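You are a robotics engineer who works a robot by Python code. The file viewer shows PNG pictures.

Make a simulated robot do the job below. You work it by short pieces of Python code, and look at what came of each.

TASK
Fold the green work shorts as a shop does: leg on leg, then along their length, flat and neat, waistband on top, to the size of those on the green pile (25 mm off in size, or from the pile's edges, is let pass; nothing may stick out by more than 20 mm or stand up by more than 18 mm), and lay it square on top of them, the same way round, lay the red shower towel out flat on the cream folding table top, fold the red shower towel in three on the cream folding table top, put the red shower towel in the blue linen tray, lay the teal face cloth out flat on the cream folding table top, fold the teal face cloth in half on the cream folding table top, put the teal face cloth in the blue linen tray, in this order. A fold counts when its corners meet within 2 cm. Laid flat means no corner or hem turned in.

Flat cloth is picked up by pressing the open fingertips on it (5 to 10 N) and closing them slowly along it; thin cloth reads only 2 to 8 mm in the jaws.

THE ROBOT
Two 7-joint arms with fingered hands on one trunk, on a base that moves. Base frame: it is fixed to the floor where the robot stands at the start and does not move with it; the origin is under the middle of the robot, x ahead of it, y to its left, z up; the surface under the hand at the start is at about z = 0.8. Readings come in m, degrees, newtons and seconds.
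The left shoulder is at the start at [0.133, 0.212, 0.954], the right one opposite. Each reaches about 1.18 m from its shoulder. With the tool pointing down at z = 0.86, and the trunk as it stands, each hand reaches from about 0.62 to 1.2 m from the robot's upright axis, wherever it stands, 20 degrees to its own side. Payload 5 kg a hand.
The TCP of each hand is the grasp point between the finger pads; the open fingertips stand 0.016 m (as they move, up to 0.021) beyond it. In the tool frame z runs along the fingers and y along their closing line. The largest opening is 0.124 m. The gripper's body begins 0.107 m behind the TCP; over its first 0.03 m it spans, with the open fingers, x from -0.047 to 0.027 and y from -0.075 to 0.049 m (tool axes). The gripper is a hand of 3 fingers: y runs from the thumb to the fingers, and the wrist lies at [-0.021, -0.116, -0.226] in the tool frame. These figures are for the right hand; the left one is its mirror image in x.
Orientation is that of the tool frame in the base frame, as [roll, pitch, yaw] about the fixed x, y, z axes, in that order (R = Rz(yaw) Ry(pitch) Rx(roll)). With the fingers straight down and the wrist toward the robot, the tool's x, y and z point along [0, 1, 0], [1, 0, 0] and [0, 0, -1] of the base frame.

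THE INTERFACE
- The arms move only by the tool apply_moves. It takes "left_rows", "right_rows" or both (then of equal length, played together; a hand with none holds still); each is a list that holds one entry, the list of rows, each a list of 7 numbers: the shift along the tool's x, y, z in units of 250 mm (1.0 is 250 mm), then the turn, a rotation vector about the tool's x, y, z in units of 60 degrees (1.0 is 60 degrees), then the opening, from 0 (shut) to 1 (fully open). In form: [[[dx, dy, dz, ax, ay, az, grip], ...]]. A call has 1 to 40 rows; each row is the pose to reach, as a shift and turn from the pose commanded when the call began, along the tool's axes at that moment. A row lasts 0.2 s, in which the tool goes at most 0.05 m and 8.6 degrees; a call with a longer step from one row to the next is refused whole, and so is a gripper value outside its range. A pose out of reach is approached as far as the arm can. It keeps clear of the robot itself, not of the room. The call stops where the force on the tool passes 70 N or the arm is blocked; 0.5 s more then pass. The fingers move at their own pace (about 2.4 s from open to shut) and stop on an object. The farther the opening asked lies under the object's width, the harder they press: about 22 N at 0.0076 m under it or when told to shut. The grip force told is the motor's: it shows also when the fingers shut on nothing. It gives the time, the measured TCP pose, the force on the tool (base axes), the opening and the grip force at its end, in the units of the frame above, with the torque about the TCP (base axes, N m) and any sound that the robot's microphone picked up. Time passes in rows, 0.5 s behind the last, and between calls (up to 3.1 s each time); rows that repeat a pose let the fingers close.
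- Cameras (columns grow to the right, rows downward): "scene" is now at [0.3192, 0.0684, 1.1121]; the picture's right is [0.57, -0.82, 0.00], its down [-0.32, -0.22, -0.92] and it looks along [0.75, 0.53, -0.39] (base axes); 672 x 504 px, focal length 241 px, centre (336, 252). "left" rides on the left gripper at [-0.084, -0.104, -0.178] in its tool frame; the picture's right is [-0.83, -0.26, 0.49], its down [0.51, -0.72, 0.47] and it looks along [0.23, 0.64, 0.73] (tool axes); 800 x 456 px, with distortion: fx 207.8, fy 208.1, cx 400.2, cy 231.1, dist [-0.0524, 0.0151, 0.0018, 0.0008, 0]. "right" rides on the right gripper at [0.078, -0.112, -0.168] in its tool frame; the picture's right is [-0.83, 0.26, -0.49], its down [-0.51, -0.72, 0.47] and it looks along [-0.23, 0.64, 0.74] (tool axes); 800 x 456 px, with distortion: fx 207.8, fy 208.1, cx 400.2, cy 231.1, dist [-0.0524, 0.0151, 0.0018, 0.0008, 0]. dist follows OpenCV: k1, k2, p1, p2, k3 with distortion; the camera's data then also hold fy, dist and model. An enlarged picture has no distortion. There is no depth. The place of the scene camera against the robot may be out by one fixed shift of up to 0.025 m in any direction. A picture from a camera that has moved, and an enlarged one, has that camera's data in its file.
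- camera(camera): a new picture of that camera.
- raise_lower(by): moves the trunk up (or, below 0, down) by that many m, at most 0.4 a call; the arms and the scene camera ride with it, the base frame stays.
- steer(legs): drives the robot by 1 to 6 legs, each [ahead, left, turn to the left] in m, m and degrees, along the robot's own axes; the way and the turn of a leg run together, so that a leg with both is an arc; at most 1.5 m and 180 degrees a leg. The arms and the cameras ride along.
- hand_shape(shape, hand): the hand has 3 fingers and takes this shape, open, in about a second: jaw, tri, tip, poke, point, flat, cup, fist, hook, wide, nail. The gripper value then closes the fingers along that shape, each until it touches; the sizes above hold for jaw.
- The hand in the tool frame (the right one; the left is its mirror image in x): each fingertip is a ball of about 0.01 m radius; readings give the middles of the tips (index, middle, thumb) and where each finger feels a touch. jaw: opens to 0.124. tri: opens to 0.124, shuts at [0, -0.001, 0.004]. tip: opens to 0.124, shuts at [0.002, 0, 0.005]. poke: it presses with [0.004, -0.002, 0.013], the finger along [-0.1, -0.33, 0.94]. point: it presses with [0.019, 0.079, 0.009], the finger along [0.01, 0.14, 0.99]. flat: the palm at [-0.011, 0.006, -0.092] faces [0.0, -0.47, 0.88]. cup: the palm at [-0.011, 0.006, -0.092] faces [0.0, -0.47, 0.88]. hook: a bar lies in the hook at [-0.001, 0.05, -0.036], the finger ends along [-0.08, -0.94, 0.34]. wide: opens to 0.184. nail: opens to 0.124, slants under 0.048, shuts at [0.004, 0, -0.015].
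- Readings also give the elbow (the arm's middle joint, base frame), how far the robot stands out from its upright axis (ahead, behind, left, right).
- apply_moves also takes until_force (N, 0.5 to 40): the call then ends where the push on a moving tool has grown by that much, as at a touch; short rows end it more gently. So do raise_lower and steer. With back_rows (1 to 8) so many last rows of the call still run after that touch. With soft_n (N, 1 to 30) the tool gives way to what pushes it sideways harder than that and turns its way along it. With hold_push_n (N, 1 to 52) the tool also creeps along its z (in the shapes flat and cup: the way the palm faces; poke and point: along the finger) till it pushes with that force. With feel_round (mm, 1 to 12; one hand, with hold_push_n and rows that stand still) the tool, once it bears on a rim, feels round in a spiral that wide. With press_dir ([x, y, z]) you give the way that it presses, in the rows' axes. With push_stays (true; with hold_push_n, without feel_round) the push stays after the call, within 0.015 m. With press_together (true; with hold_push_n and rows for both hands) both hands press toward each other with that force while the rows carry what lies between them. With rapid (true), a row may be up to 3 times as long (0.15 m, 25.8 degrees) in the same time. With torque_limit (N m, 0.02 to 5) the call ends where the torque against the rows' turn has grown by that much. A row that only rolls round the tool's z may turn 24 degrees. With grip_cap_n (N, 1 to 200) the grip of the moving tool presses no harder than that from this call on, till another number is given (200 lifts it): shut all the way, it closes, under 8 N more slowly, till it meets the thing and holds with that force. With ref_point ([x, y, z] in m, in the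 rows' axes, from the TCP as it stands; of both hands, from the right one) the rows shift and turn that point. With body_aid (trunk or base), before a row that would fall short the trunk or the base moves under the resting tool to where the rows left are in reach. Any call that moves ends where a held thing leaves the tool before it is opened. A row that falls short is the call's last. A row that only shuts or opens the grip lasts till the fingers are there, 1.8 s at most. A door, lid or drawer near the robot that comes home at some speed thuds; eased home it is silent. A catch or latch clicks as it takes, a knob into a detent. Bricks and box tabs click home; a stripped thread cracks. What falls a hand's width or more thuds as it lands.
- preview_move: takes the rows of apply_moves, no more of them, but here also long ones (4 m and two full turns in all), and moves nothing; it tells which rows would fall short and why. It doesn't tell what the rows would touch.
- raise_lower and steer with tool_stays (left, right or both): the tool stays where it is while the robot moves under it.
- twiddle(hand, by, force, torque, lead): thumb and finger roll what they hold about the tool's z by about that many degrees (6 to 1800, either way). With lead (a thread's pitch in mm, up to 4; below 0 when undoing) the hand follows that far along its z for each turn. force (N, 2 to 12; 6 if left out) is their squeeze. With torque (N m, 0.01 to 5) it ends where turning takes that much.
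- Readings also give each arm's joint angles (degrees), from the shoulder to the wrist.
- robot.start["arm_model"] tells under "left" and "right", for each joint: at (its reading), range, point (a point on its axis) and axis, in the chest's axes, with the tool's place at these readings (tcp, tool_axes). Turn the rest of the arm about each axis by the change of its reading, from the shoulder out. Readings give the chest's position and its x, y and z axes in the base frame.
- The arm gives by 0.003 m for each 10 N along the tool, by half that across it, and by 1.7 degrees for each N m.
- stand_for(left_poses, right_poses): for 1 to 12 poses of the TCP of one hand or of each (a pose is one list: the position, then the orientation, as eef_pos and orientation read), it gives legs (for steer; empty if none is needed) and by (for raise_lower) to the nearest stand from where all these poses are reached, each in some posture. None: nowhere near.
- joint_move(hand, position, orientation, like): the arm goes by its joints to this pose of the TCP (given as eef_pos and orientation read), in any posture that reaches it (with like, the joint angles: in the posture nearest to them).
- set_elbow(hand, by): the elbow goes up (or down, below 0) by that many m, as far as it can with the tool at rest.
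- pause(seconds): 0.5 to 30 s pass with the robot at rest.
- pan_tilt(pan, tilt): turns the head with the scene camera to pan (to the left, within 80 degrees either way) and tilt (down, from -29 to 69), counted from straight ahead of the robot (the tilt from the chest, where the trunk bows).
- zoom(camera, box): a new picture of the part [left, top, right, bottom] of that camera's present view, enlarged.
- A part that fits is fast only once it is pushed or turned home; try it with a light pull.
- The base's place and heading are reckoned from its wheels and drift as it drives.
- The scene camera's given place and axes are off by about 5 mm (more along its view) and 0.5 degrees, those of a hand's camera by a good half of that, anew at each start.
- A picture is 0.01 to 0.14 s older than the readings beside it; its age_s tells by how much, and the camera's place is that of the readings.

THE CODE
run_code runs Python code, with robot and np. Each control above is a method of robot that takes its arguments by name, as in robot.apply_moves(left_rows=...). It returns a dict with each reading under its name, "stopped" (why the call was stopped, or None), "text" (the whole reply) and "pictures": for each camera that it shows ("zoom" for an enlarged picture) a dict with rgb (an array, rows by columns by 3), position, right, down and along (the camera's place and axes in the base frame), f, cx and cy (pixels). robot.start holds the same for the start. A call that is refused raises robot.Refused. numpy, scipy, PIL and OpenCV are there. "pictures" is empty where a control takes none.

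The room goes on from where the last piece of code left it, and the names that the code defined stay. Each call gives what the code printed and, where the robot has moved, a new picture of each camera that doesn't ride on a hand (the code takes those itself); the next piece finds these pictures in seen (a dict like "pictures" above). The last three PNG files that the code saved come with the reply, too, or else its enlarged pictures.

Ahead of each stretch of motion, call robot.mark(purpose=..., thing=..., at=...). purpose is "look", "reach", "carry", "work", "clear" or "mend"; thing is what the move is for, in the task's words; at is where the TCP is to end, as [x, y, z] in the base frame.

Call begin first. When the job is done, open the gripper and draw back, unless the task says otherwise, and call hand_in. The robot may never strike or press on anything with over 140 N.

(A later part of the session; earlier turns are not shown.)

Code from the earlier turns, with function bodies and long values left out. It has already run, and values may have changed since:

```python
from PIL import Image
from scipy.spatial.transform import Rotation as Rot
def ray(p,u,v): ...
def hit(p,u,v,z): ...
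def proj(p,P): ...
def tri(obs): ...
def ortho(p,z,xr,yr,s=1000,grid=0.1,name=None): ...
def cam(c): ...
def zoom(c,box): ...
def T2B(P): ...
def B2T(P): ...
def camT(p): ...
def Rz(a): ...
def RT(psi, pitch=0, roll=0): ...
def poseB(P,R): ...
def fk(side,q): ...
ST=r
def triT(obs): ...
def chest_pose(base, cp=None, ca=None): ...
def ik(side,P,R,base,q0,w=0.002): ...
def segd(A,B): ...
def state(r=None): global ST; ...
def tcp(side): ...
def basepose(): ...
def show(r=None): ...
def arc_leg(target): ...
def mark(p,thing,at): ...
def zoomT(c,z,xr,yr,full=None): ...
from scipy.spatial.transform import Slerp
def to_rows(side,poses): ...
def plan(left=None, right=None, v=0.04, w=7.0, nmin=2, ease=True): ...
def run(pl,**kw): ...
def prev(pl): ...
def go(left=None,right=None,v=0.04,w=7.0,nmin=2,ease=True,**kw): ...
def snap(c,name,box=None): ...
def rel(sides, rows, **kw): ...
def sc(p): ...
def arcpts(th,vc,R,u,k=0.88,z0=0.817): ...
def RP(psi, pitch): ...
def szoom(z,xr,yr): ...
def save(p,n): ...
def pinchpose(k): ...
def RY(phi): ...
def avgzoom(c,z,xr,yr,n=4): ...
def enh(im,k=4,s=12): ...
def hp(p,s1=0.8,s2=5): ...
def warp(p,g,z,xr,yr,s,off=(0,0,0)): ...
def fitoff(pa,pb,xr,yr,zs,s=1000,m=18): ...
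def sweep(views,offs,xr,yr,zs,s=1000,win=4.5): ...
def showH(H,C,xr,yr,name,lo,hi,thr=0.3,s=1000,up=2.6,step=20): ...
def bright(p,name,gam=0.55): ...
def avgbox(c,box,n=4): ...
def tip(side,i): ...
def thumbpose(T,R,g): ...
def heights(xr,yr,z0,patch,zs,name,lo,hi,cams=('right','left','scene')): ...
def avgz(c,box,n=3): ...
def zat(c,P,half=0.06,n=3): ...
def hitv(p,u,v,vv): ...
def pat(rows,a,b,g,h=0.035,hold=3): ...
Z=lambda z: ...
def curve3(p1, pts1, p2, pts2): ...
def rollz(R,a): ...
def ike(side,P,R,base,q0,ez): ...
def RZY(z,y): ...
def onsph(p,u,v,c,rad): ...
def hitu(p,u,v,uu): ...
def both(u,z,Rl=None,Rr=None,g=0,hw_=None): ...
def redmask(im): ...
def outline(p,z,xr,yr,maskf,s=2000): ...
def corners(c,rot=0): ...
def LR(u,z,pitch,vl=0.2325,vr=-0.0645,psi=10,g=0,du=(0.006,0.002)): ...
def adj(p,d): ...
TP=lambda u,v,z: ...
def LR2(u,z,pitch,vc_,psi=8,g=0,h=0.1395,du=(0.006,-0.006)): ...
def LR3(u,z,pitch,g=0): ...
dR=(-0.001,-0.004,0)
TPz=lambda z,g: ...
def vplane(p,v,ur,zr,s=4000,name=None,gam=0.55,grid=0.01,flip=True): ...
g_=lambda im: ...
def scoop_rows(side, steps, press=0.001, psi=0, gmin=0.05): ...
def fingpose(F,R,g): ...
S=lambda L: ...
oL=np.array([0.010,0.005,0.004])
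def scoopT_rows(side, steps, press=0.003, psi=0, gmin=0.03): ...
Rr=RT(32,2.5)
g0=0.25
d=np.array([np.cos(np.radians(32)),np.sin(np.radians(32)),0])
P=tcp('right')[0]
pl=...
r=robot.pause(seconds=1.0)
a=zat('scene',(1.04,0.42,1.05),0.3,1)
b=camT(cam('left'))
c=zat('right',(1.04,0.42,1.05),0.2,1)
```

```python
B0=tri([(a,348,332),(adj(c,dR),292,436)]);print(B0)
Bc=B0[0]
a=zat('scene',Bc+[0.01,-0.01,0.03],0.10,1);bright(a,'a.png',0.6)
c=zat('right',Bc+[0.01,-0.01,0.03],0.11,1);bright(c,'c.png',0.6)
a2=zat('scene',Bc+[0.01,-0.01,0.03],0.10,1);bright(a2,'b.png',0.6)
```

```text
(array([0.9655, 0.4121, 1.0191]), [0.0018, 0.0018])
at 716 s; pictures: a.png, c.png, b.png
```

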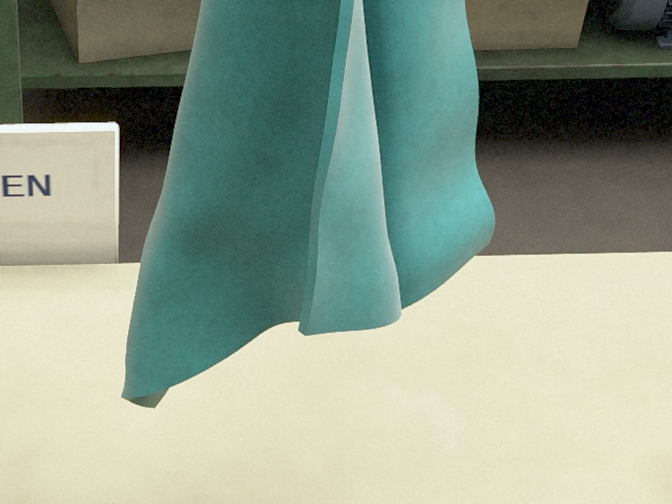

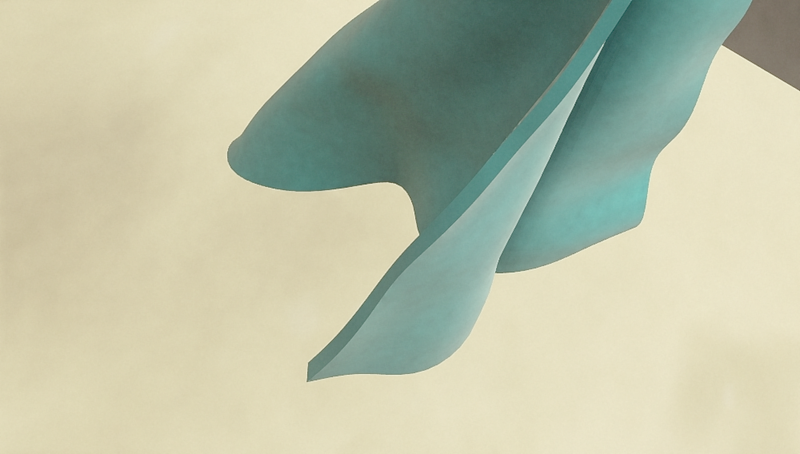

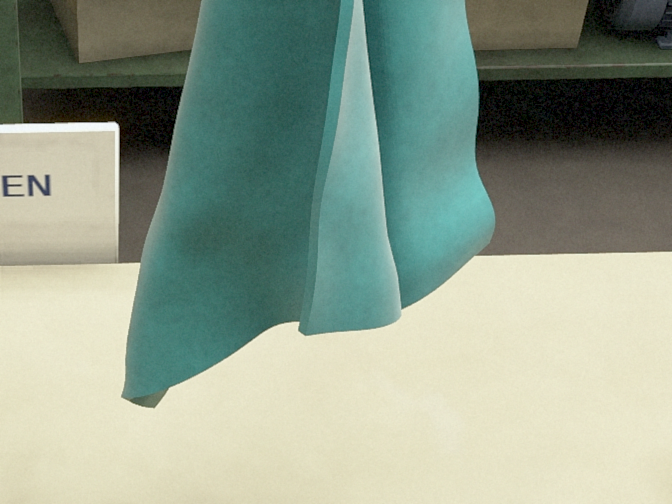

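```python
cr=adj(c,dR)
B0=tri([(a,305,335),(cr,307,381)]);print(B0)
h1=curve3(a,[(309,315),(314,290),(318,240),(322,200),(332,140),(345,60)],cr,[(307,381),(335,350),(365,315),(400,275),(450,228),(500,175),(550,112),(600,45),(630,0)])
print(np.array(h1))
h2=curve3(a,[(325,334),(350,331),(375,328),(392,324),(401,316)],cr,[(307,381),(340,375),(380,374),(420,370),(450,357),(472,333),(488,300),(495,270)])
print(np.array(h2))
print('C?',hit(a,155,407,0.9))
```

```text
(array([0.9653, 0.411 , 1.018 ]), [0.0008, 0.0008])
[[0.9618 0.4117 1.0305]
 [0.9655 0.4105 1.0393]
 [0.965  0.4113 1.0621]
 [0.9663 0.4113 1.0783]
 [0.971  0.4095 1.0997]
 [0.975  0.4076 1.1278]]
[[0.9693 0.4036 1.0152]
 [0.9739 0.3933 1.0128]
 [0.9791 0.3827 1.0101]
 [0.9847 0.3749 1.0075]
 [0.9894 0.3708 1.0077]]
C? [1.0536 0.4635 0.9   ]
at 716 s; pictures: none, as the robot has not moved
```

```python
h3=curve3(a,[(290,322),(250,345),(200,375),(165,390),(125,397)],cr,[(420,235),(412,195),(390,183),(340,188),(300,191),(250,183),(228,157)])
print(np.array(h3))
zL=np.array([0.46,-0.87,-0.17]);zL/=np.linalg.norm(zL);yL=np.array([0.885,0.465,0.0])
RL=RZY(zL,yL);print(RL.round(2))
PB=np.array([0.9653,0.411,1.018])+0.018*np.array([0.44,-0.87,-0.24])+[0,0,0.023]+oL-0.004*yL
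print(PB)
RLm=Slerp([0,1],Rot.from_matrix([tcp('left')[1],RL]))(0.55).as_matrix()
pl=plan(left=[((0.97,0.66,1.05),RLm,0.3),(PB-0.10*zL,RL,0.3),(PB-0.05*zL,RL,0.3)],v=0.035)
r=prev(pl)
pl2=plan(left=[((0.97,0.66,1.05),RLm,0.3),(PB-0.10*zL,RL,0.3),(PB,RL,0.3)],v=0.035);r=prev(pl2)
```

```text
[[1.0373 0.4063 0.9655]
 [1.037  0.423  0.9526]
 [1.0302 0.4449 0.9409]
 [1.0288 0.4603 0.9331]
 [1.0377 0.4763 0.9204]]
[[-0.08  0.88  0.46]
 [ 0.15  0.47 -0.87]
 [-0.99  0.   -0.17]]
[0.9797 0.3985 1.0407]
rows 15 every row is in reach
left fingertips at the last pose, as now bent (base frame): [[0.778, 0.752, 1.056], [0.775, 0.755, 1.033], [0.737, 0.711, 1.048]]
rows 17 every row is in reach
left fingertips at the last pose, as now bent (base frame): [[0.814, 0.719, 1.047], [0.811, 0.722, 1.025], [0.773, 0.678, 1.04]]
at 716 s; pictures: scene
```

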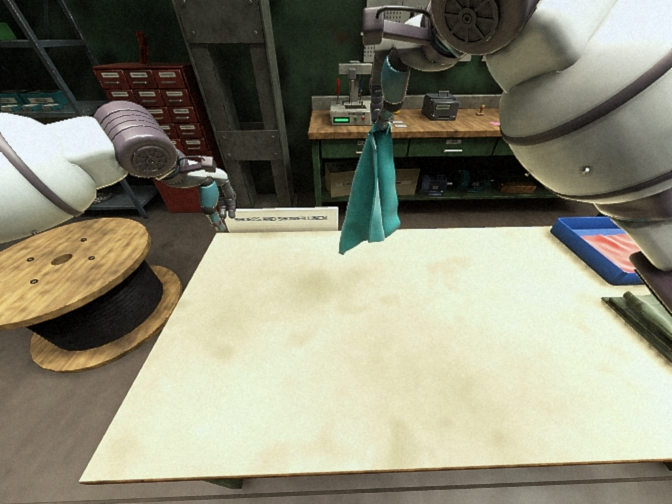

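```python
mark('reach','teal face cloth',PB)
r=run(pl);show(r)
for i in range(3): print(tip('left',i))
b=zat('left',(0.975,0.415,1.03),0.08,2);bright(b,'b.png',0.6)
c=zat('right',(0.97,0.43,1.03),0.13,2);bright(c,'c.png',0.6)
```

```text
t 719.1 stopped None base [0.2921 0.4863 0.1   ]
left [0.957  0.4419 1.0488] z [ 0.46 -0.87 -0.17] y [ 0.88  0.47 -0.  ] F [ 0.3 -0.6  0.4] gap 0.0379 ff 0.1 
    q [69.0, 43.0, -62.1, 133.4, -10.8, -56.9, 149.5] elb [0.62 1.   0.96]
right [1.042  0.4022 1.247 ] z [ 0.41  0.05 -0.91] y [0.9  0.13 0.42] F [-0.1 -0.5 -0.1] gap 0.0044 ff 22.2 
    q [100.9, 36.5, -45.3, 121.0, 38.2, -94.3, 50.3] elb [0.76 0.01 1.14]
  > left joints allow a turn about the tool's z of: [70.0, -100.0]
[0.9847 0.45   1.0566]
[0.9826 0.4521 1.0328]
[0.9319 0.4246 1.048 ]
at 720 s; pictures: scene, b.png, c.png
```

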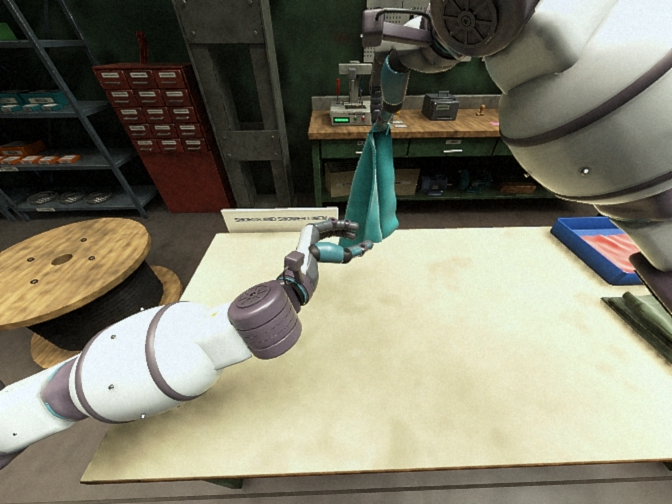

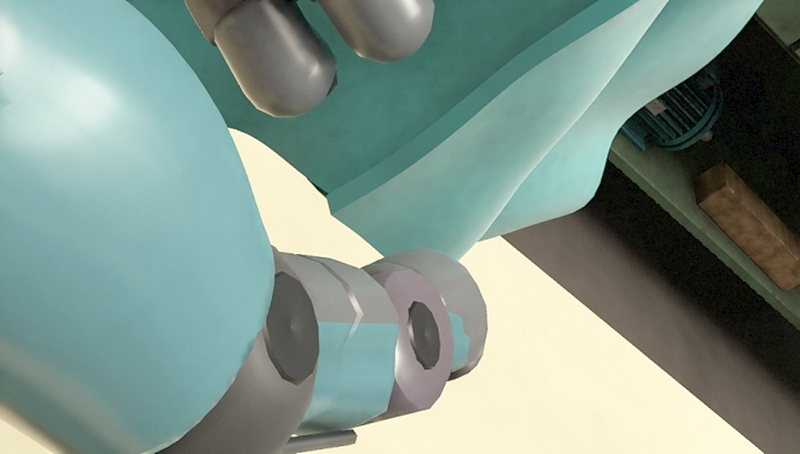

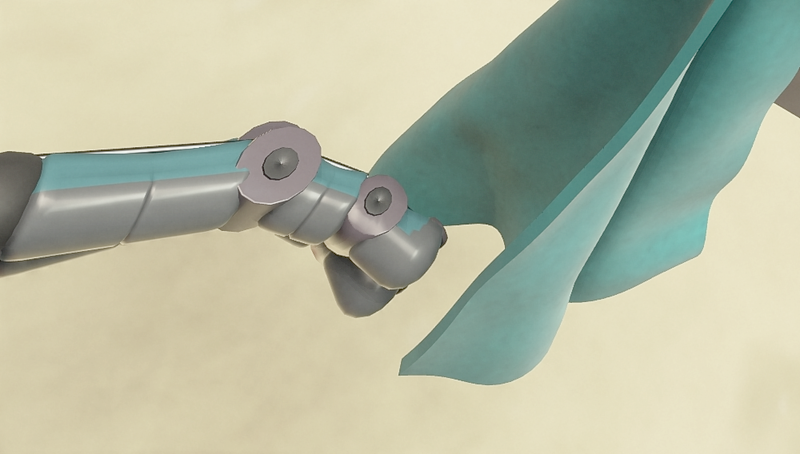

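```python
for dd in [oL+np.array(dR),np.array([0.006,0.001,0.004]),np.zeros(3)]:
    cr=adj(c,dd)
    X,e=tri([(b,331,213),(cr,399,375)])
    P,R=tcp('left')
    print(dd,X,e,'tool',(R.T@(X-P)).round(4),'tips in right cam',proj(cr,tip('left',0)).round(),proj(cr,tip('left',1)).round())
print(proj(b,tip('left',0)),proj(b,tip('left',1)),proj(b,tip('left',2)))
```

```text
[0.009 0.001 0.004] [0.9767 0.4251 1.0196] [0.0, 0.0] tool [0.0247 0.0096 0.0286] tips in right cam [383. 270.] [352. 302.]
[0.006 0.001 0.004] [0.9737 0.426  1.0217] [0.0009, 0.0009] tool [0.0231 0.0073 0.0261] tips in right cam [390. 259.] [360. 291.]
[0. 0. 0.] [0.9667 0.4276 1.0261] [0.0032, 0.0032] tool [0.0195 0.0019 0.0208] tips in right cam [405. 233.] [375. 265.]
[380.0495  18.6114] [285.7843  81.8809] [415.1158 334.5269]
at 720 s; pictures: none, as the robot has not moved
```

```python
b2=zat('left',(0.975,0.415,1.03),0.08,1)
dif=np.abs(b2['rgb'].astype(int)-b['rgb'].astype(int)).max(2);print((dif>40).sum())
if (dif>40).sum()<1500:
    P,R=tcp('left')
    PB=P+R@np.array([0.001,0.004,0.045])
    r=go(left=[(P+R@np.array([0.001,0.002,0.025]),R,0.27),(PB,R,0.2)],v=0.012)
    b=zat('left',PB,0.07,1);bright(b,'a.png',0.6)
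    r=rel(['left'],[((0,0,0),0.12),((0,0,0),0.05),((0,0,0),0.0),((0,0,0),0.0)])
    show(r)
    b=zat('left',PB,0.07,1);bright(b,'b.png',0.6)
    c=zat('right',(0.97,0.41,1.03),0.11,1);bright(c,'c.png',0.6)
else: bright(b2,'b.png',0.6)
```

```text
1394
t 723.2 stopped None base [0.2921 0.4863 0.    ]
left [0.9814 0.4051 1.0408] z [ 0.46 -0.87 -0.17] y [ 0.88  0.47 -0.  ] F [ 0.1 -0.8  0.6] gap 0.0084 ff 22.1 
    q [70.2, 37.3, -63.1, 128.4, -11.5, -57.3, 148.2] elb [0.65 0.96 0.95]
right [1.042 0.402 1.247] z [ 0.41  0.05 -0.91] y [0.9  0.13 0.42] F [-0.4 -0.5 -0.1] gap 0.0044 ff 22.2 
    q [100.9, 36.5, -45.3, 121.0, 38.2, -94.3, 50.3] elb [0.76 0.01 1.14]
  > left_mean force: [0.49, -0.73, 0.48]
  > right_mean force: [-0.21, -0.65, -0.12]
  > left joints allow a turn about the tool's z of: [320.0, -100.0]
at 725 s; pictures: scene, a.png, b.png, c.png
```

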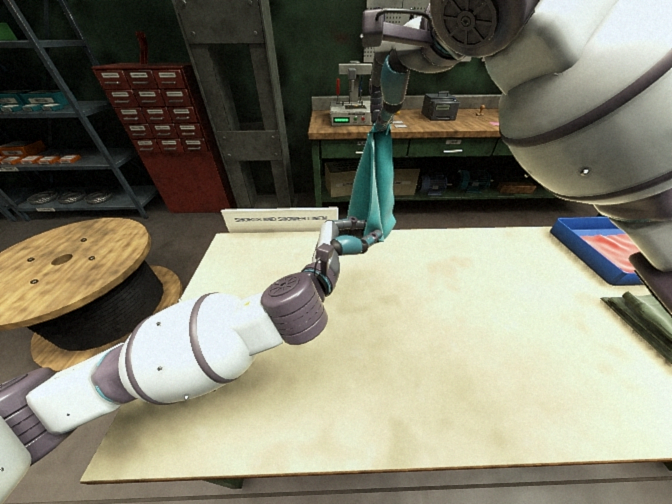

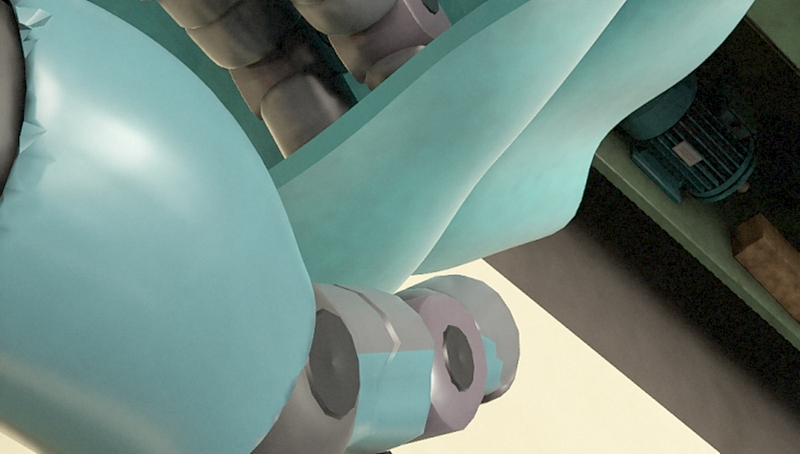

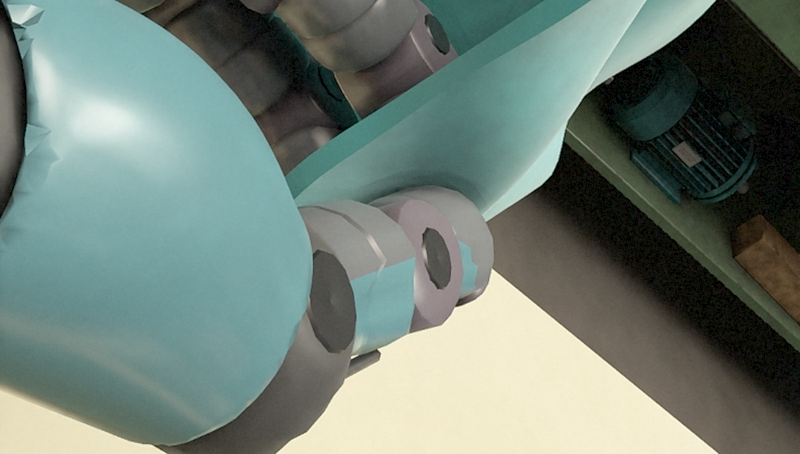

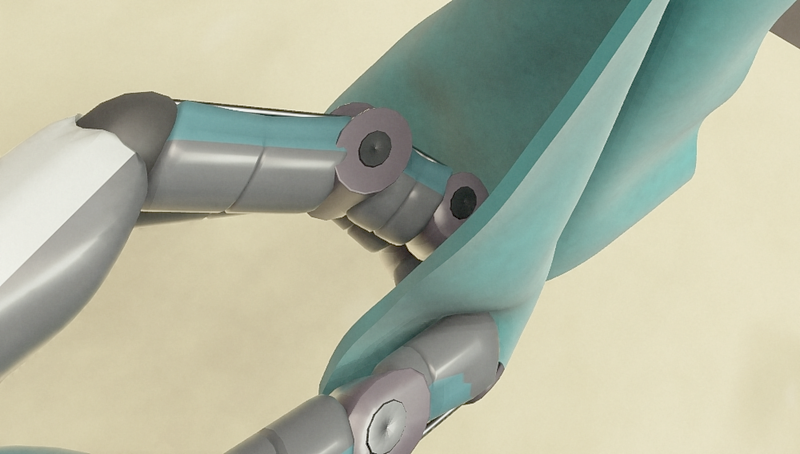

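```python
PL0,RL0=tcp('left');PR0,RR0=tcp('right')
def lean(psi,pitch,side,a):
    # fingers lean inward by a degrees
    s=1 if side=='right' else -1
    return Rot.from_euler('x',s*a,degrees=True).as_matrix()@RT(psi,pitch)
RLf=lean(-4,8,'left',14);RRf=lean(4,8,'right',14);print(RLf[:,2],RRf[:,2])
oLR=np.array([0.007,0.001,0.004])
C0=(PL0-oLR+PR0)/2;d0=PL0-oLR-PR0;C1=np.array([0.99,0.486,1.16]);d1=np.array([0,0.222,0])
L=[];Rr_=[]
ang=np.arccos(d0@d1/np.linalg.norm(d0)/np.linalg.norm(d1))
for t in(0.25,0.5,0.75,1):
    d=(np.sin((1-t)*ang)*d0+np.sin(t*ang)*d1)/np.sin(ang);C=C0+(C1-C0)*t
    L.append((C+d/2+oLR,Slerp([0,1],Rot.from_matrix([RL0,RLf]))(t).as_matrix(),0))
    Rr_.append((C-d/2,Slerp([0,1],Rot.from_matrix([RR0,RRf]))(t).as_matrix(),0))
pl=plan(left=L,right=Rr_,v=0.03,w=6)
print([round(float(np.linalg.norm(l[0]-oLR-r_[0])),3) for l,r_ in zip(pl['left'],pl['right'])])
camL=lambda P,R:P+R@np.array([-0.084,-0.104,-0.178]);camR=lambda P,R:P+R@np.array([0.078,-0.112,-0.168])
print([round(float(np.linalg.norm(camL(*l[:2])-camR(*r_[:2]))),3) for l,r_ in zip(pl['left'],pl['right'])])
r=prev(pl)
```

```text
[ 0.1388 -0.249  -0.9585] [ 0.1388  0.249  -0.9585]
[0.22, 0.22, 0.22, 0.221, 0.222, 0.222, 0.221, 0.221, 0.221, 0.222, 0.222, 0.222, 0.222, 0.222]
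[0.208, 0.207, 0.205, 0.205, 0.203, 0.2, 0.196, 0.192, 0.187, 0.182, 0.176, 0.169, 0.164, 0.161]
rows 14 every row is in reach
left fingertips at the last pose, as now bent (base frame): [[0.753, 0.89, 1.164], [0.745, 0.913, 1.159], [0.733, 0.892, 1.161]]
right fingertips at the last pose, as now bent (base frame): [[0.817, 0.699, 1.16], [0.822, 0.675, 1.154], [0.803, 0.685, 1.159]]
at 725 s; pictures: scene
```

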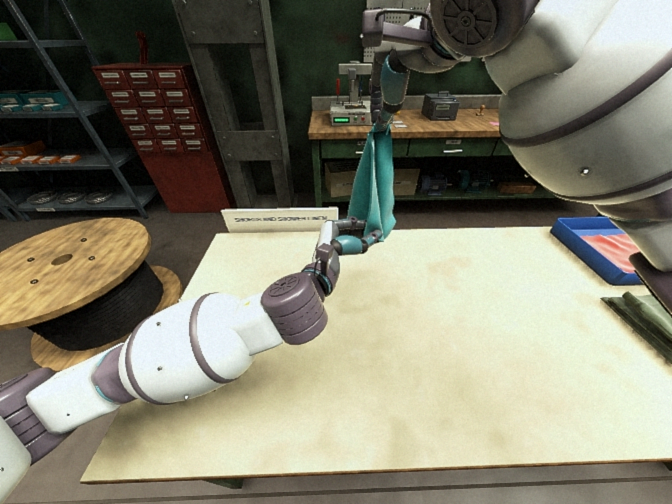

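```python
mark('carry','teal face cloth',(0.99,0.375,1.16))
r=run(pl);show(r)
a=zat('scene',(0.99,0.486,1.03),0.27,1);bright(a,'a.png',0.6)
b=camT(cam('left'));bright(b,'b.png',0.6)
c=camT(cam('right'));bright(c,'c.png',0.6)
```

```text
t 728.1 stopped None base [0.292  0.4863 0.1   ]
left [0.9958 0.5978 1.1643] z [ 0.14 -0.25 -0.96] y [ 0.99 -0.03  0.15] F [ 0.1 -0.3  0.3] gap 0.0046 ff 21.9 
    q [119.4, 54.7, -74.6, 123.2, 62.5, -73.8, 72.7] elb [0.67 1.07 1.25]
right [0.9903 0.3761 1.1602] z [ 0.14  0.25 -0.96] y [0.99 0.03 0.16] F [-0.3 -0.8  0.1] gap 0.0044 ff 22.3 
    q [89.9, 41.8, -38.2, 124.3, 51.8, -94.7, 59.9] elb [ 0.71 -0.03  1.08]
  > left joints allow a turn about the tool's z of: [230.0, -110.0]
  > right joints allow a turn about the tool's z of: [110.0, -230.0]
at 730 s; pictures: scene, a.png, b.png, c.png
```

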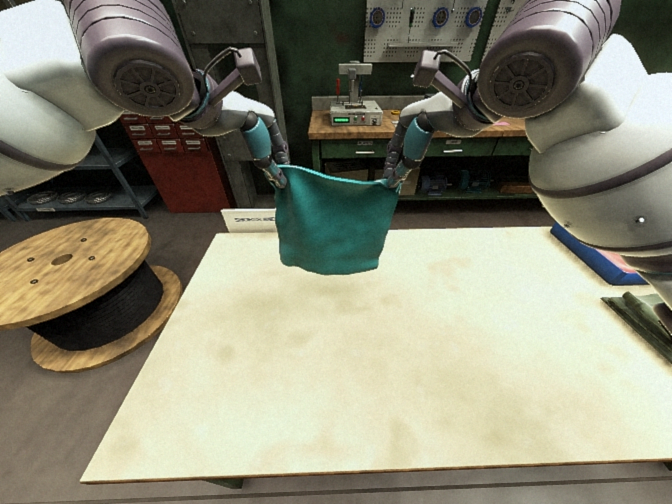

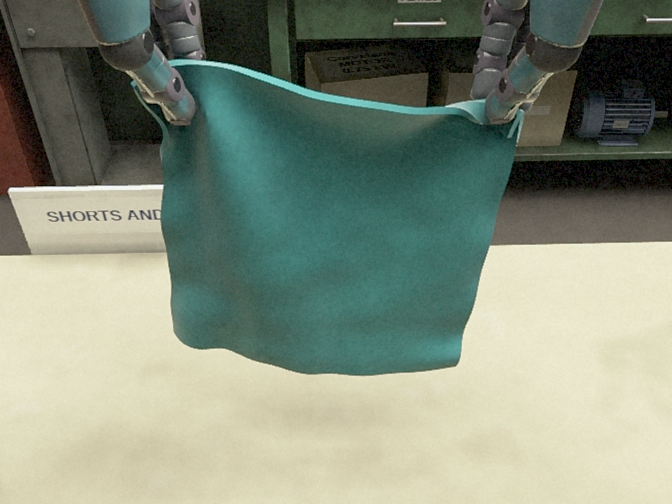

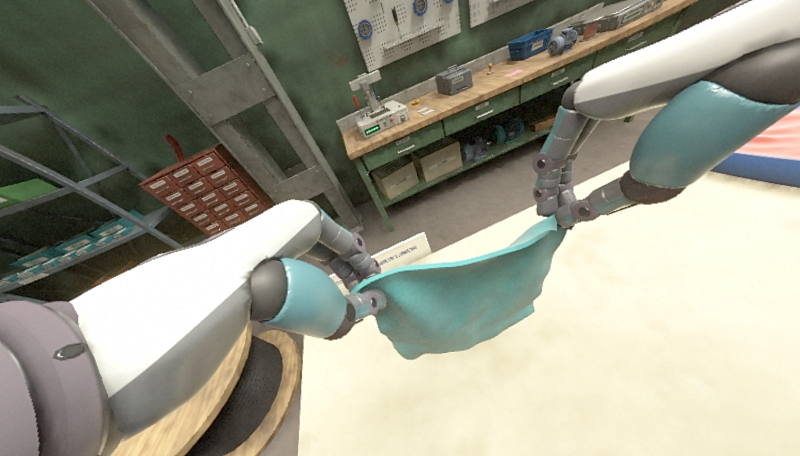

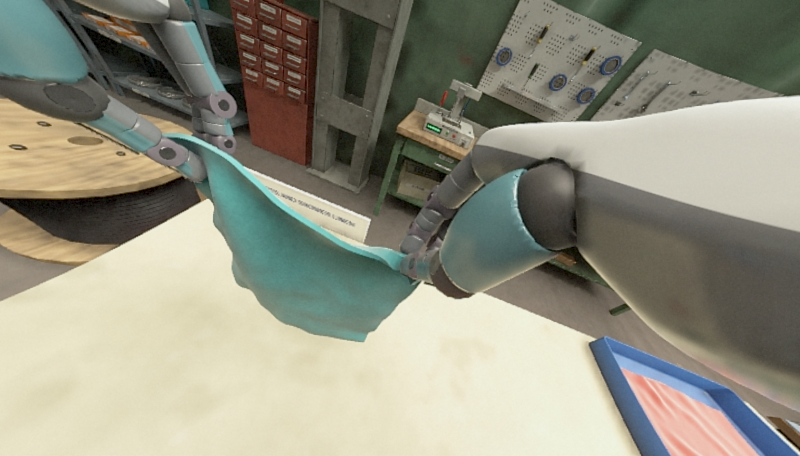

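```python
a=zat('scene',(0.99,0.486,1.03),0.24,1);bright(a,'a.png',0.6)
b=zat('left',(1.0,0.50,0.96),0.2,1);bright(b,'b.png',0.6)
c=zat('right',(1.0,0.49,0.98),0.2,1);bright(c,'c.png',0.6)
```

```text
at 730 s; pictures: a.png, b.png, c.png
```

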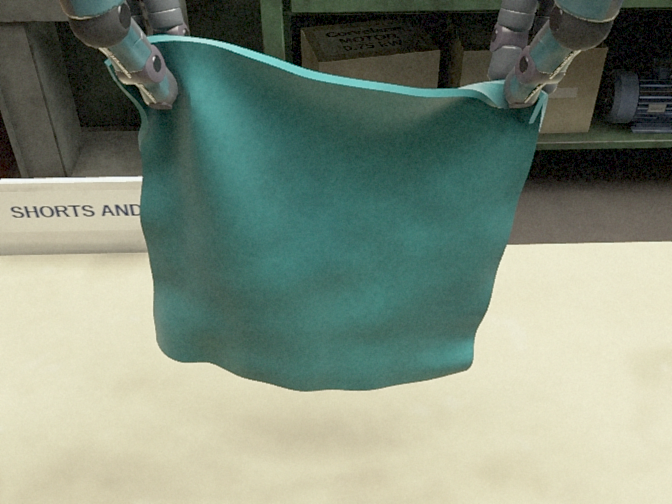

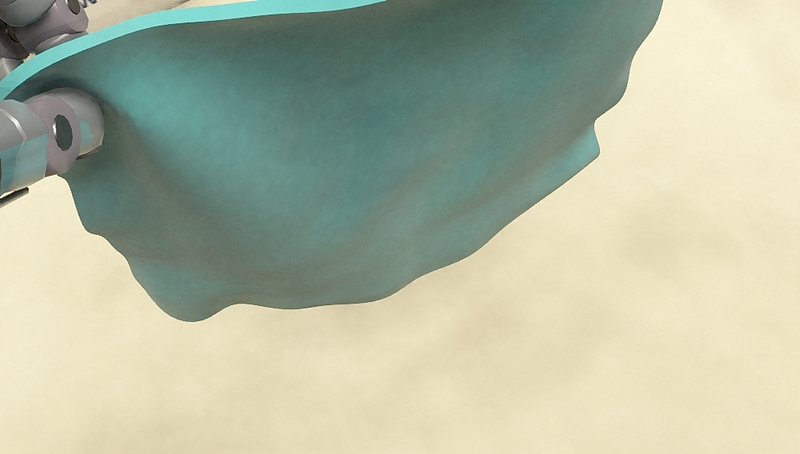

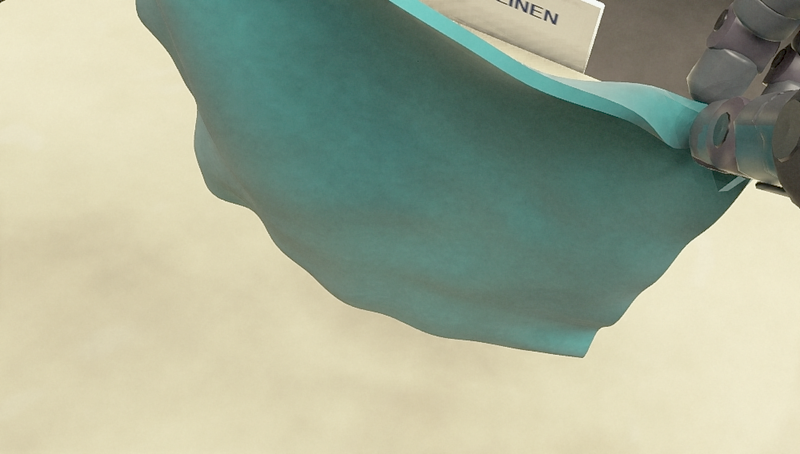

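```python
bl=adj(b,-oL);cr=adj(c,dR)
print('BR',tri([(a,471,368),(bl,599,155),(cr,583,357)]))
print('BL',tri([(a,168,357),(bl,188,321),(cr,212,196)]))
print('mid',tri([(a,305,391),(bl,375,302),(cr,355,306)]))
top=curve3(a,[(160,38),(200,42),(250,57),(300,73),(380,87),(450,93),(480,97),(500,105)],cr,[(300,-45),(395,0),(450,30),(520,73),(570,95),(630,118),(680,145)])
print(np.array(top))
```

```text
BR (array([0.9974, 0.3729, 0.9045]), [0.0014, 0.0011, 0.0006])
BL (array([1.0009, 0.6192, 0.9082]), [0.0072, 0.0015, 0.0058])
mid (array([0.9802, 0.5129, 0.8907]), [0.0029, 0.0055, 0.0039])
[[1.0187 0.5687 1.1459]
 [1.0073 0.5497 1.1538]
 [0.9934 0.5278 1.1597]
 [0.9751 0.5052 1.1684]
 [0.974  0.4603 1.1629]
 [0.9716 0.4195 1.1604]
 [0.9764 0.4007 1.1555]
 [0.9809 0.387  1.148 ]]
at 730 s; pictures: none, as the robot has not moved
```

```python
def pair(u,z,pitch,ln,sp,vc=0.486,g=0,psi=4):
    return (np.array([u,vc+sp/2,z])+oLR,lean(-psi,pitch,'left',ln),g),(np.array([u,vc-sp/2,z]),lean(psi,pitch,'right',ln),g)
W=[pair(1.12,1.15,12,14,0.226),pair(1.235,1.115,15,13,0.228)]
plA=plan(left=[w[0] for w in W],right=[w[1] for w in W],v=0.025)
W2=[pair(1.205,1.062,18,13,0.229),pair(1.10,0.97,26,12,0.23),pair(0.98,0.878,34,10,0.231),pair(0.925,0.843,38,10,0.232),pair(0.905,0.833,38,10,0.232)]
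plB=plan(left=[w[0] for w in W+W2],right=[w[1] for w in W+W2],v=0.03)
r=prev(plB)
for s in('left','right'):
    w=W2[-1][0 if s=='left' else 1]
    q,e1,e2,pts=ike(s,w[0],w[1],basepose(),np.array(ST[s+'_joint angles']),1.0);print(s,q.round(),e1,e2,pts[[3,5]].round(2))
```

```text
rows 25 every row is in reach
left fingertips at the last pose, as now bent (base frame): [[0.672, 0.868, 0.842], [0.664, 0.891, 0.837], [0.656, 0.869, 0.831]]
right fingertips at the last pose, as now bent (base frame): [[0.736, 0.663, 0.839], [0.742, 0.64, 0.834], [0.723, 0.651, 0.83]]
left [ 65.  56. -79. 133. -31. -68. 100.] 6.237692418601336e-08 4.787941795515615e-05 [[0.55 1.08 1.  ]
 [0.68 0.66 0.94]]
right [ 64.  56. -80. 133. -32. -69. 101.] 6.747133057621588e-08 5.246486226462401e-05 [[ 0.55 -0.1   1.  ]
 [ 0.68  0.31  0.93]]
at 730 s; pictures: scene
```

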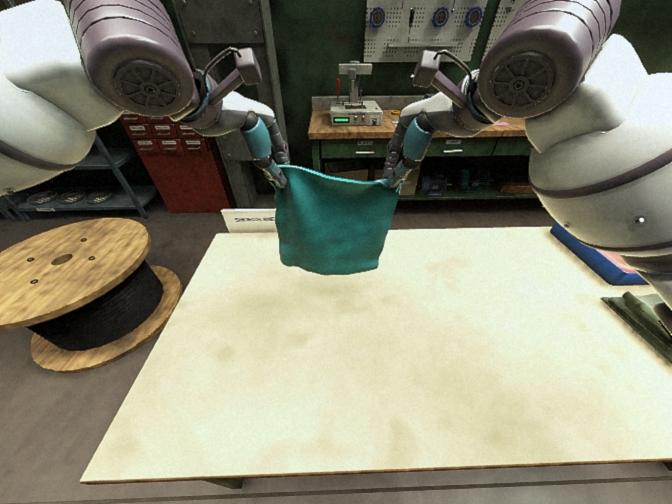

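```python
mark('carry','teal face cloth',(0.905,0.37,0.833))
plB=plan(left=[w[0] for w in W+W2[:2]],right=[w[1] for w in W+W2[:2]],v=0.025)
r=run(plB);show(r)
a=zat('scene',(1.14,0.486,0.86),0.24,2);bright(a,'a.png',0.7)
b=camT(cam('left'));bright(b,'b.png',0.7)
c=camT(cam('right'));bright(c,'c.png',0.7)
```

```text
t 734.7 stopped None base [0.2921 0.4863 0.    ]
left [1.108  0.6021 0.9744] z [ 0.44 -0.22 -0.87] y [0.89 0.03 0.45] F [-0.  -0.4  0. ] gap 0.0044 ff 22.0 
    q [97.2, 51.1, -79.7, 115.4, 16.7, -57.2, 85.4] elb [0.68 1.05 1.12]
right [1.0988 0.3715 0.9699] z [ 0.44  0.22 -0.87] y [ 0.9  -0.03  0.44] F [-0.2 -0.   0.4] gap 0.0044 ff 22.2 
    q [69.4, 41.3, -44.8, 116.6, 15.8, -64.4, 61.3] elb [ 0.64 -0.02  0.97]
  > left joints allow a turn about the tool's z of: [70.0, -110.0]
  > right joints allow a turn about the tool's z of: [70.0, -240.0]
at 736 s; pictures: scene, a.png, b.png, c.png
```

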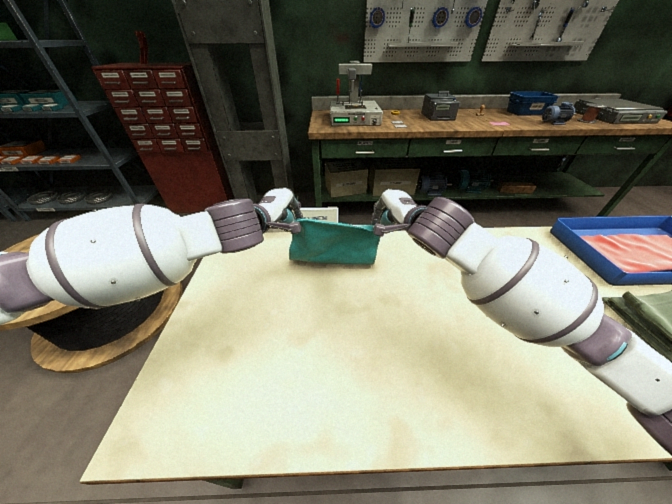

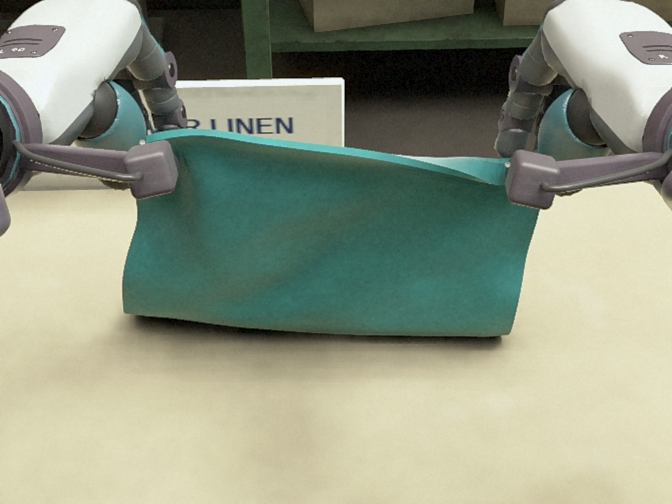

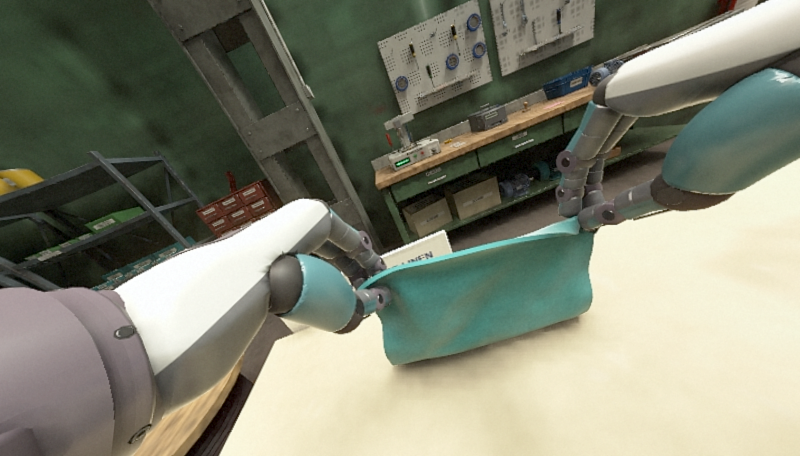

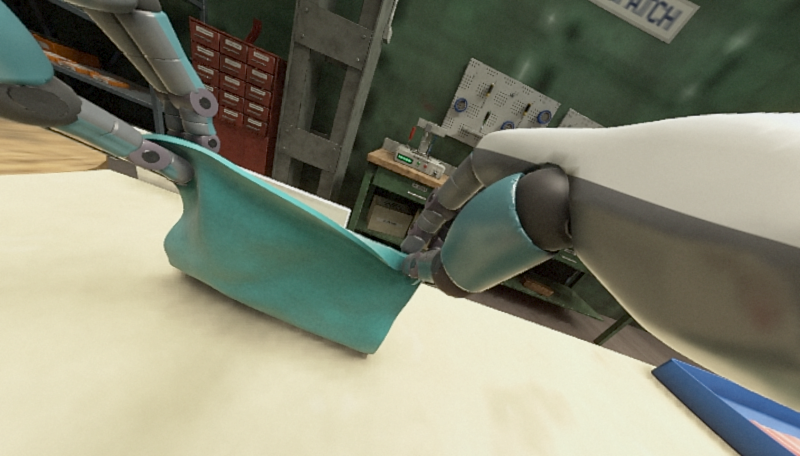

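```python
r=robot.set_elbow(hand='right',by=0.12);state(r)
plB=plan(left=[w[0] for w in W2[2:]],right=[w[1] for w in W2[2:]],v=0.025)
r=run(plB);show(r)
a=zat('scene',(1.03,0.486,0.81),0.24,2);bright(a,'a.png',0.7)
b=camT(cam('left'));bright(b,'b.png',0.7)
c=camT(cam('right'));bright(c,'c.png',0.7)
```

```text
t 740.2 stopped None base [0.2921 0.4863 0.    ]
left [0.9115 0.6027 0.8372] z [ 0.61 -0.17 -0.77] y [0.79 0.05 0.61] F [ 0.2 -2.  -0.4] gap 0.0044 ff 21.9 
    q [72.8, 56.7, -87.7, 132.9, -30.2, -71.1, 104.1] elb [0.57 1.08 1.02]
right [0.9046 0.3686 0.8337] z [ 0.61  0.18 -0.77] y [ 0.79 -0.05  0.61] F [-0.3  1.   0.4] gap 0.0043 ff 21.8 
    q [64.5, 56.5, -79.5, 133.3, -31.4, -68.9, 100.5] elb [ 0.55 -0.11  1.  ]
  > left joints allow a turn about the tool's z of: [110.0, -130.0]
  > right joints allow a turn about the tool's z of: [130.0, -110.0]
at 740 s; pictures: scene, a.png, b.png, c.png
```

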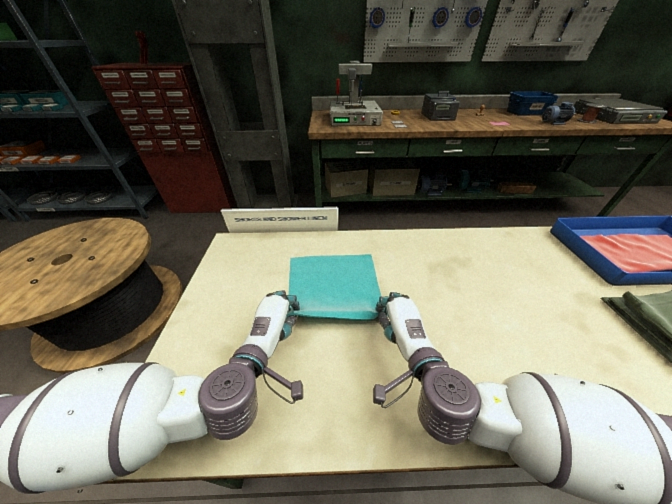

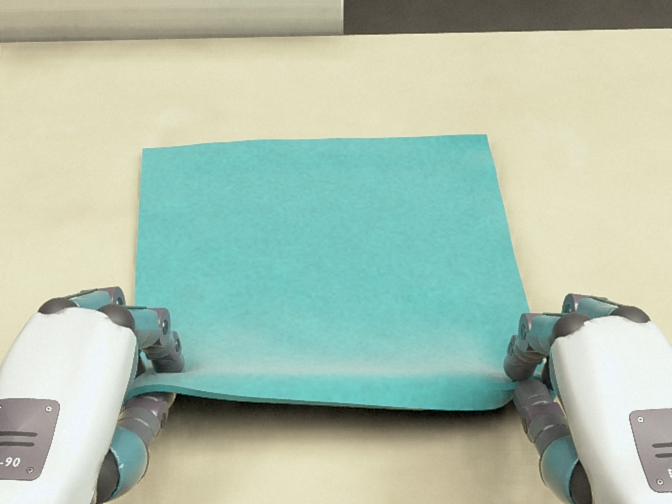

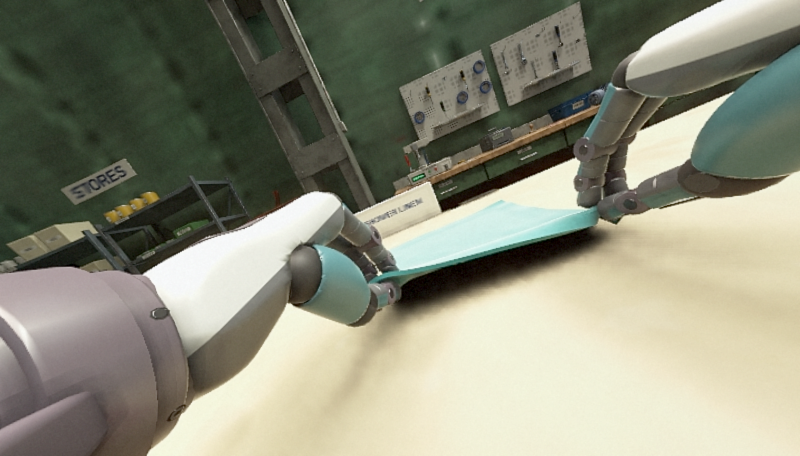

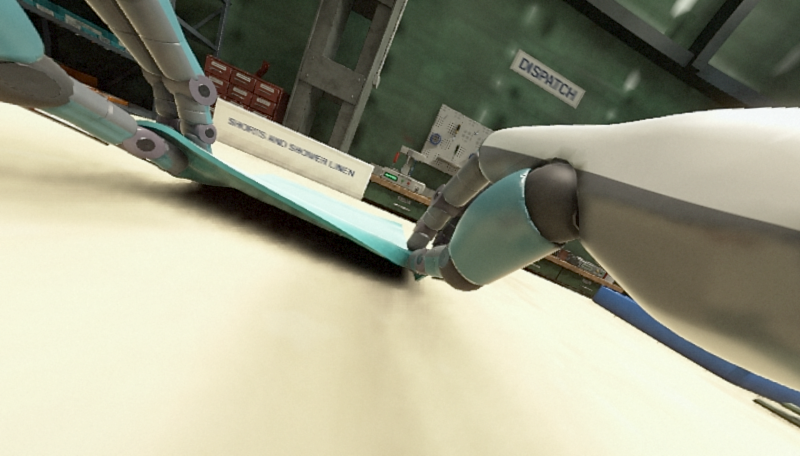

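```python
c=zat('right',tcp('right')[0],0.05,3);bright(c,'c.png',0.55)
b=zat('left',tcp('right')[0],0.05,3);bright(b,'b.png',0.55)
```

```text
at 740 s; pictures: c.png, b.png
```

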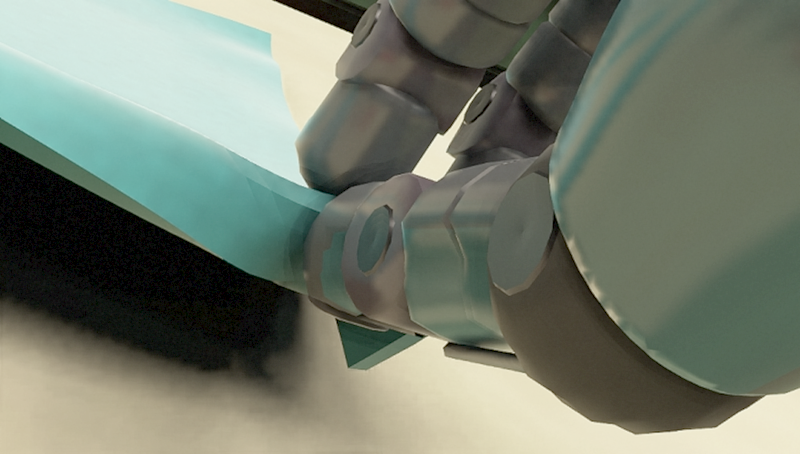

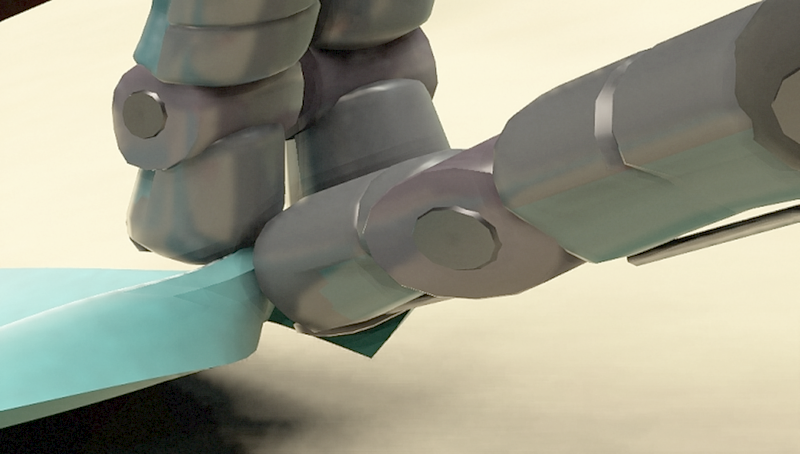

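```python
mark('clear','teal face cloth',(0.86,0.35,0.90))
rows=lambda s:[((-0.002,0,0.003),0.1),((-0.006,s*0.001,0.006),0.2),((-0.014,s*0.003,0.010),0.28),((-0.028,s*0.006,0.013),0.3),((-0.044,s*0.010,0.018),0.3),((-0.052,s*0.014,0.034),0.3),((-0.05,s*0.018,0.06),0.3)]
r=rel(['left','right'],{'left':rows(1),'right':rows(-1)});show(r)
a=zat('scene',(1.01,0.486,0.81),0.24,4);bright(a,'a.png',0.8)
b=zat('left',(0.93,0.56,0.805),0.12,3);bright(b,'b.png',0.7)
c=zat('right',(0.92,0.40,0.805),0.12,3);bright(c,'c.png',0.7)
```

```text
t 742.1 stopped None base [0.2921 0.4863 0.    ]
left [0.8616 0.621  0.8968] z [ 0.61 -0.17 -0.77] y [0.79 0.05 0.61] F [ 0.3 -0.4  0. ] gap 0.0338 ff 0.0 
    q [73.6, 62.7, -86.8, 143.8, -27.7, -75.0, 101.2] elb [0.55 1.11 1.06]
right [0.8556 0.3507 0.8917] z [ 0.61  0.18 -0.77] y [ 0.79 -0.05  0.61] F [-0.5 -0.7  0.2] gap 0.0344 ff 0.0 
    q [64.6, 62.4, -78.5, 143.9, -29.0, -73.1, 98.1] elb [ 0.53 -0.13  1.03]
  > left joints allow a turn about the tool's z of: [100.0, -120.0]
  > right joints allow a turn about the tool's z of: [0.0, -100.0]
at 742 s; pictures: scene, a.png, b.png, c.png
```

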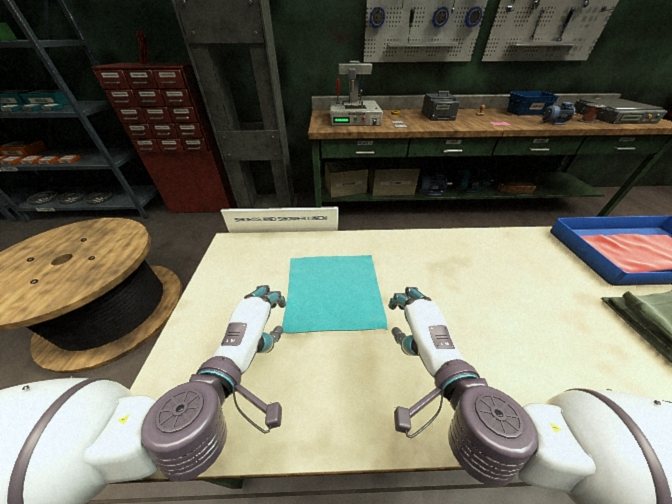

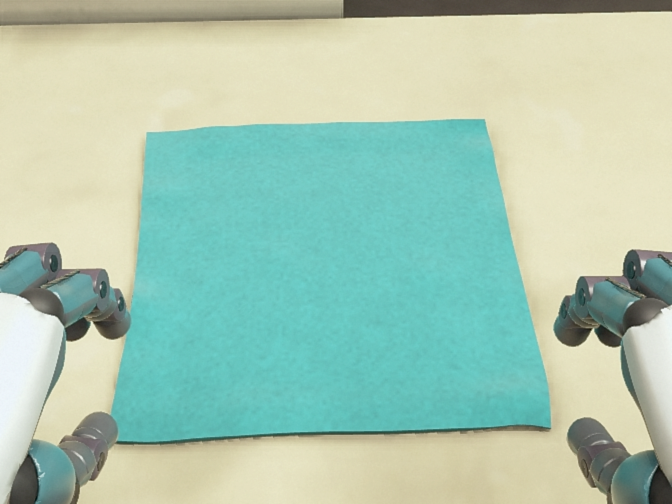

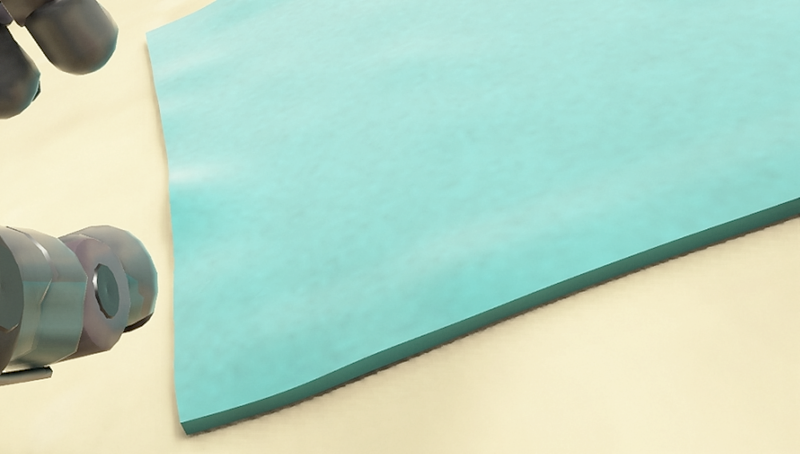

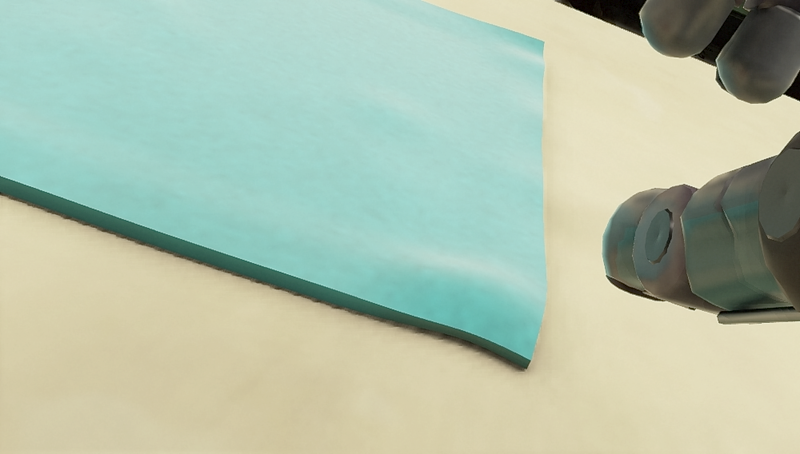

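```python
def tealmask(im):
    im=im.astype(float);return (im[...,1]>1.35*im[...,0])&(im[...,1]>70)
xr=(0.84,1.22);yr=(0.31,0.68)
Image.fromarray(ortho(a,0.804,xr,yr,s=2000,grid=0.02)).save('a.png')
K=corners(outline(a,0.804,xr,yr,tealmask));print(K)
print('scene px',{n:hit(a,*p,0.804).round(4) for n,p in dict(FL=(146,132),FR=(485,119),NR=(551,427)).items()})
print('left own NL',hit(b,180,422,0.808),'FL',hit(b,147,33,0.808))
print('right own NR',hit(c,531,361,0.804),'FR',hit(c,545,42,0.804))
print('NR tri',tri([(a,551,427),(adj(c,dR),531,361)]),'FR',tri([(a,485,119),(adj(c,dR),545,42)]),'FL',tri([(a,146,132),(adj(b,-oL),147,33)]))
```

```text
{'FL': array([1.1405, 0.64  ]), 'FR': array([1.156, 0.364]), 'NL': array([0.8665, 0.6195]), 'NR': array([0.8755, 0.354 ])}
scene px {'FL': array([1.1407, 0.641 , 0.804 ]), 'FR': array([1.1565, 0.3629, 0.804 ]), 'NR': array([0.8757, 0.3529, 0.804 ])}
left own NL [0.8771 0.6292 0.808 ] FL [1.1475 0.6443 0.808 ]
right own NR [0.8779 0.3558 0.804 ] FR [1.163  0.3644 0.804 ]
NR tri (array([0.8749, 0.3528, 0.8054]), [0.0005, 0.0005]) FR (array([1.1546, 0.3621, 0.806 ]), [0.0012, 0.0012]) FL (array([1.1428, 0.6409, 0.8021]), [0.0006, 0.0006])
at 742 s; pictures: a.png
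```

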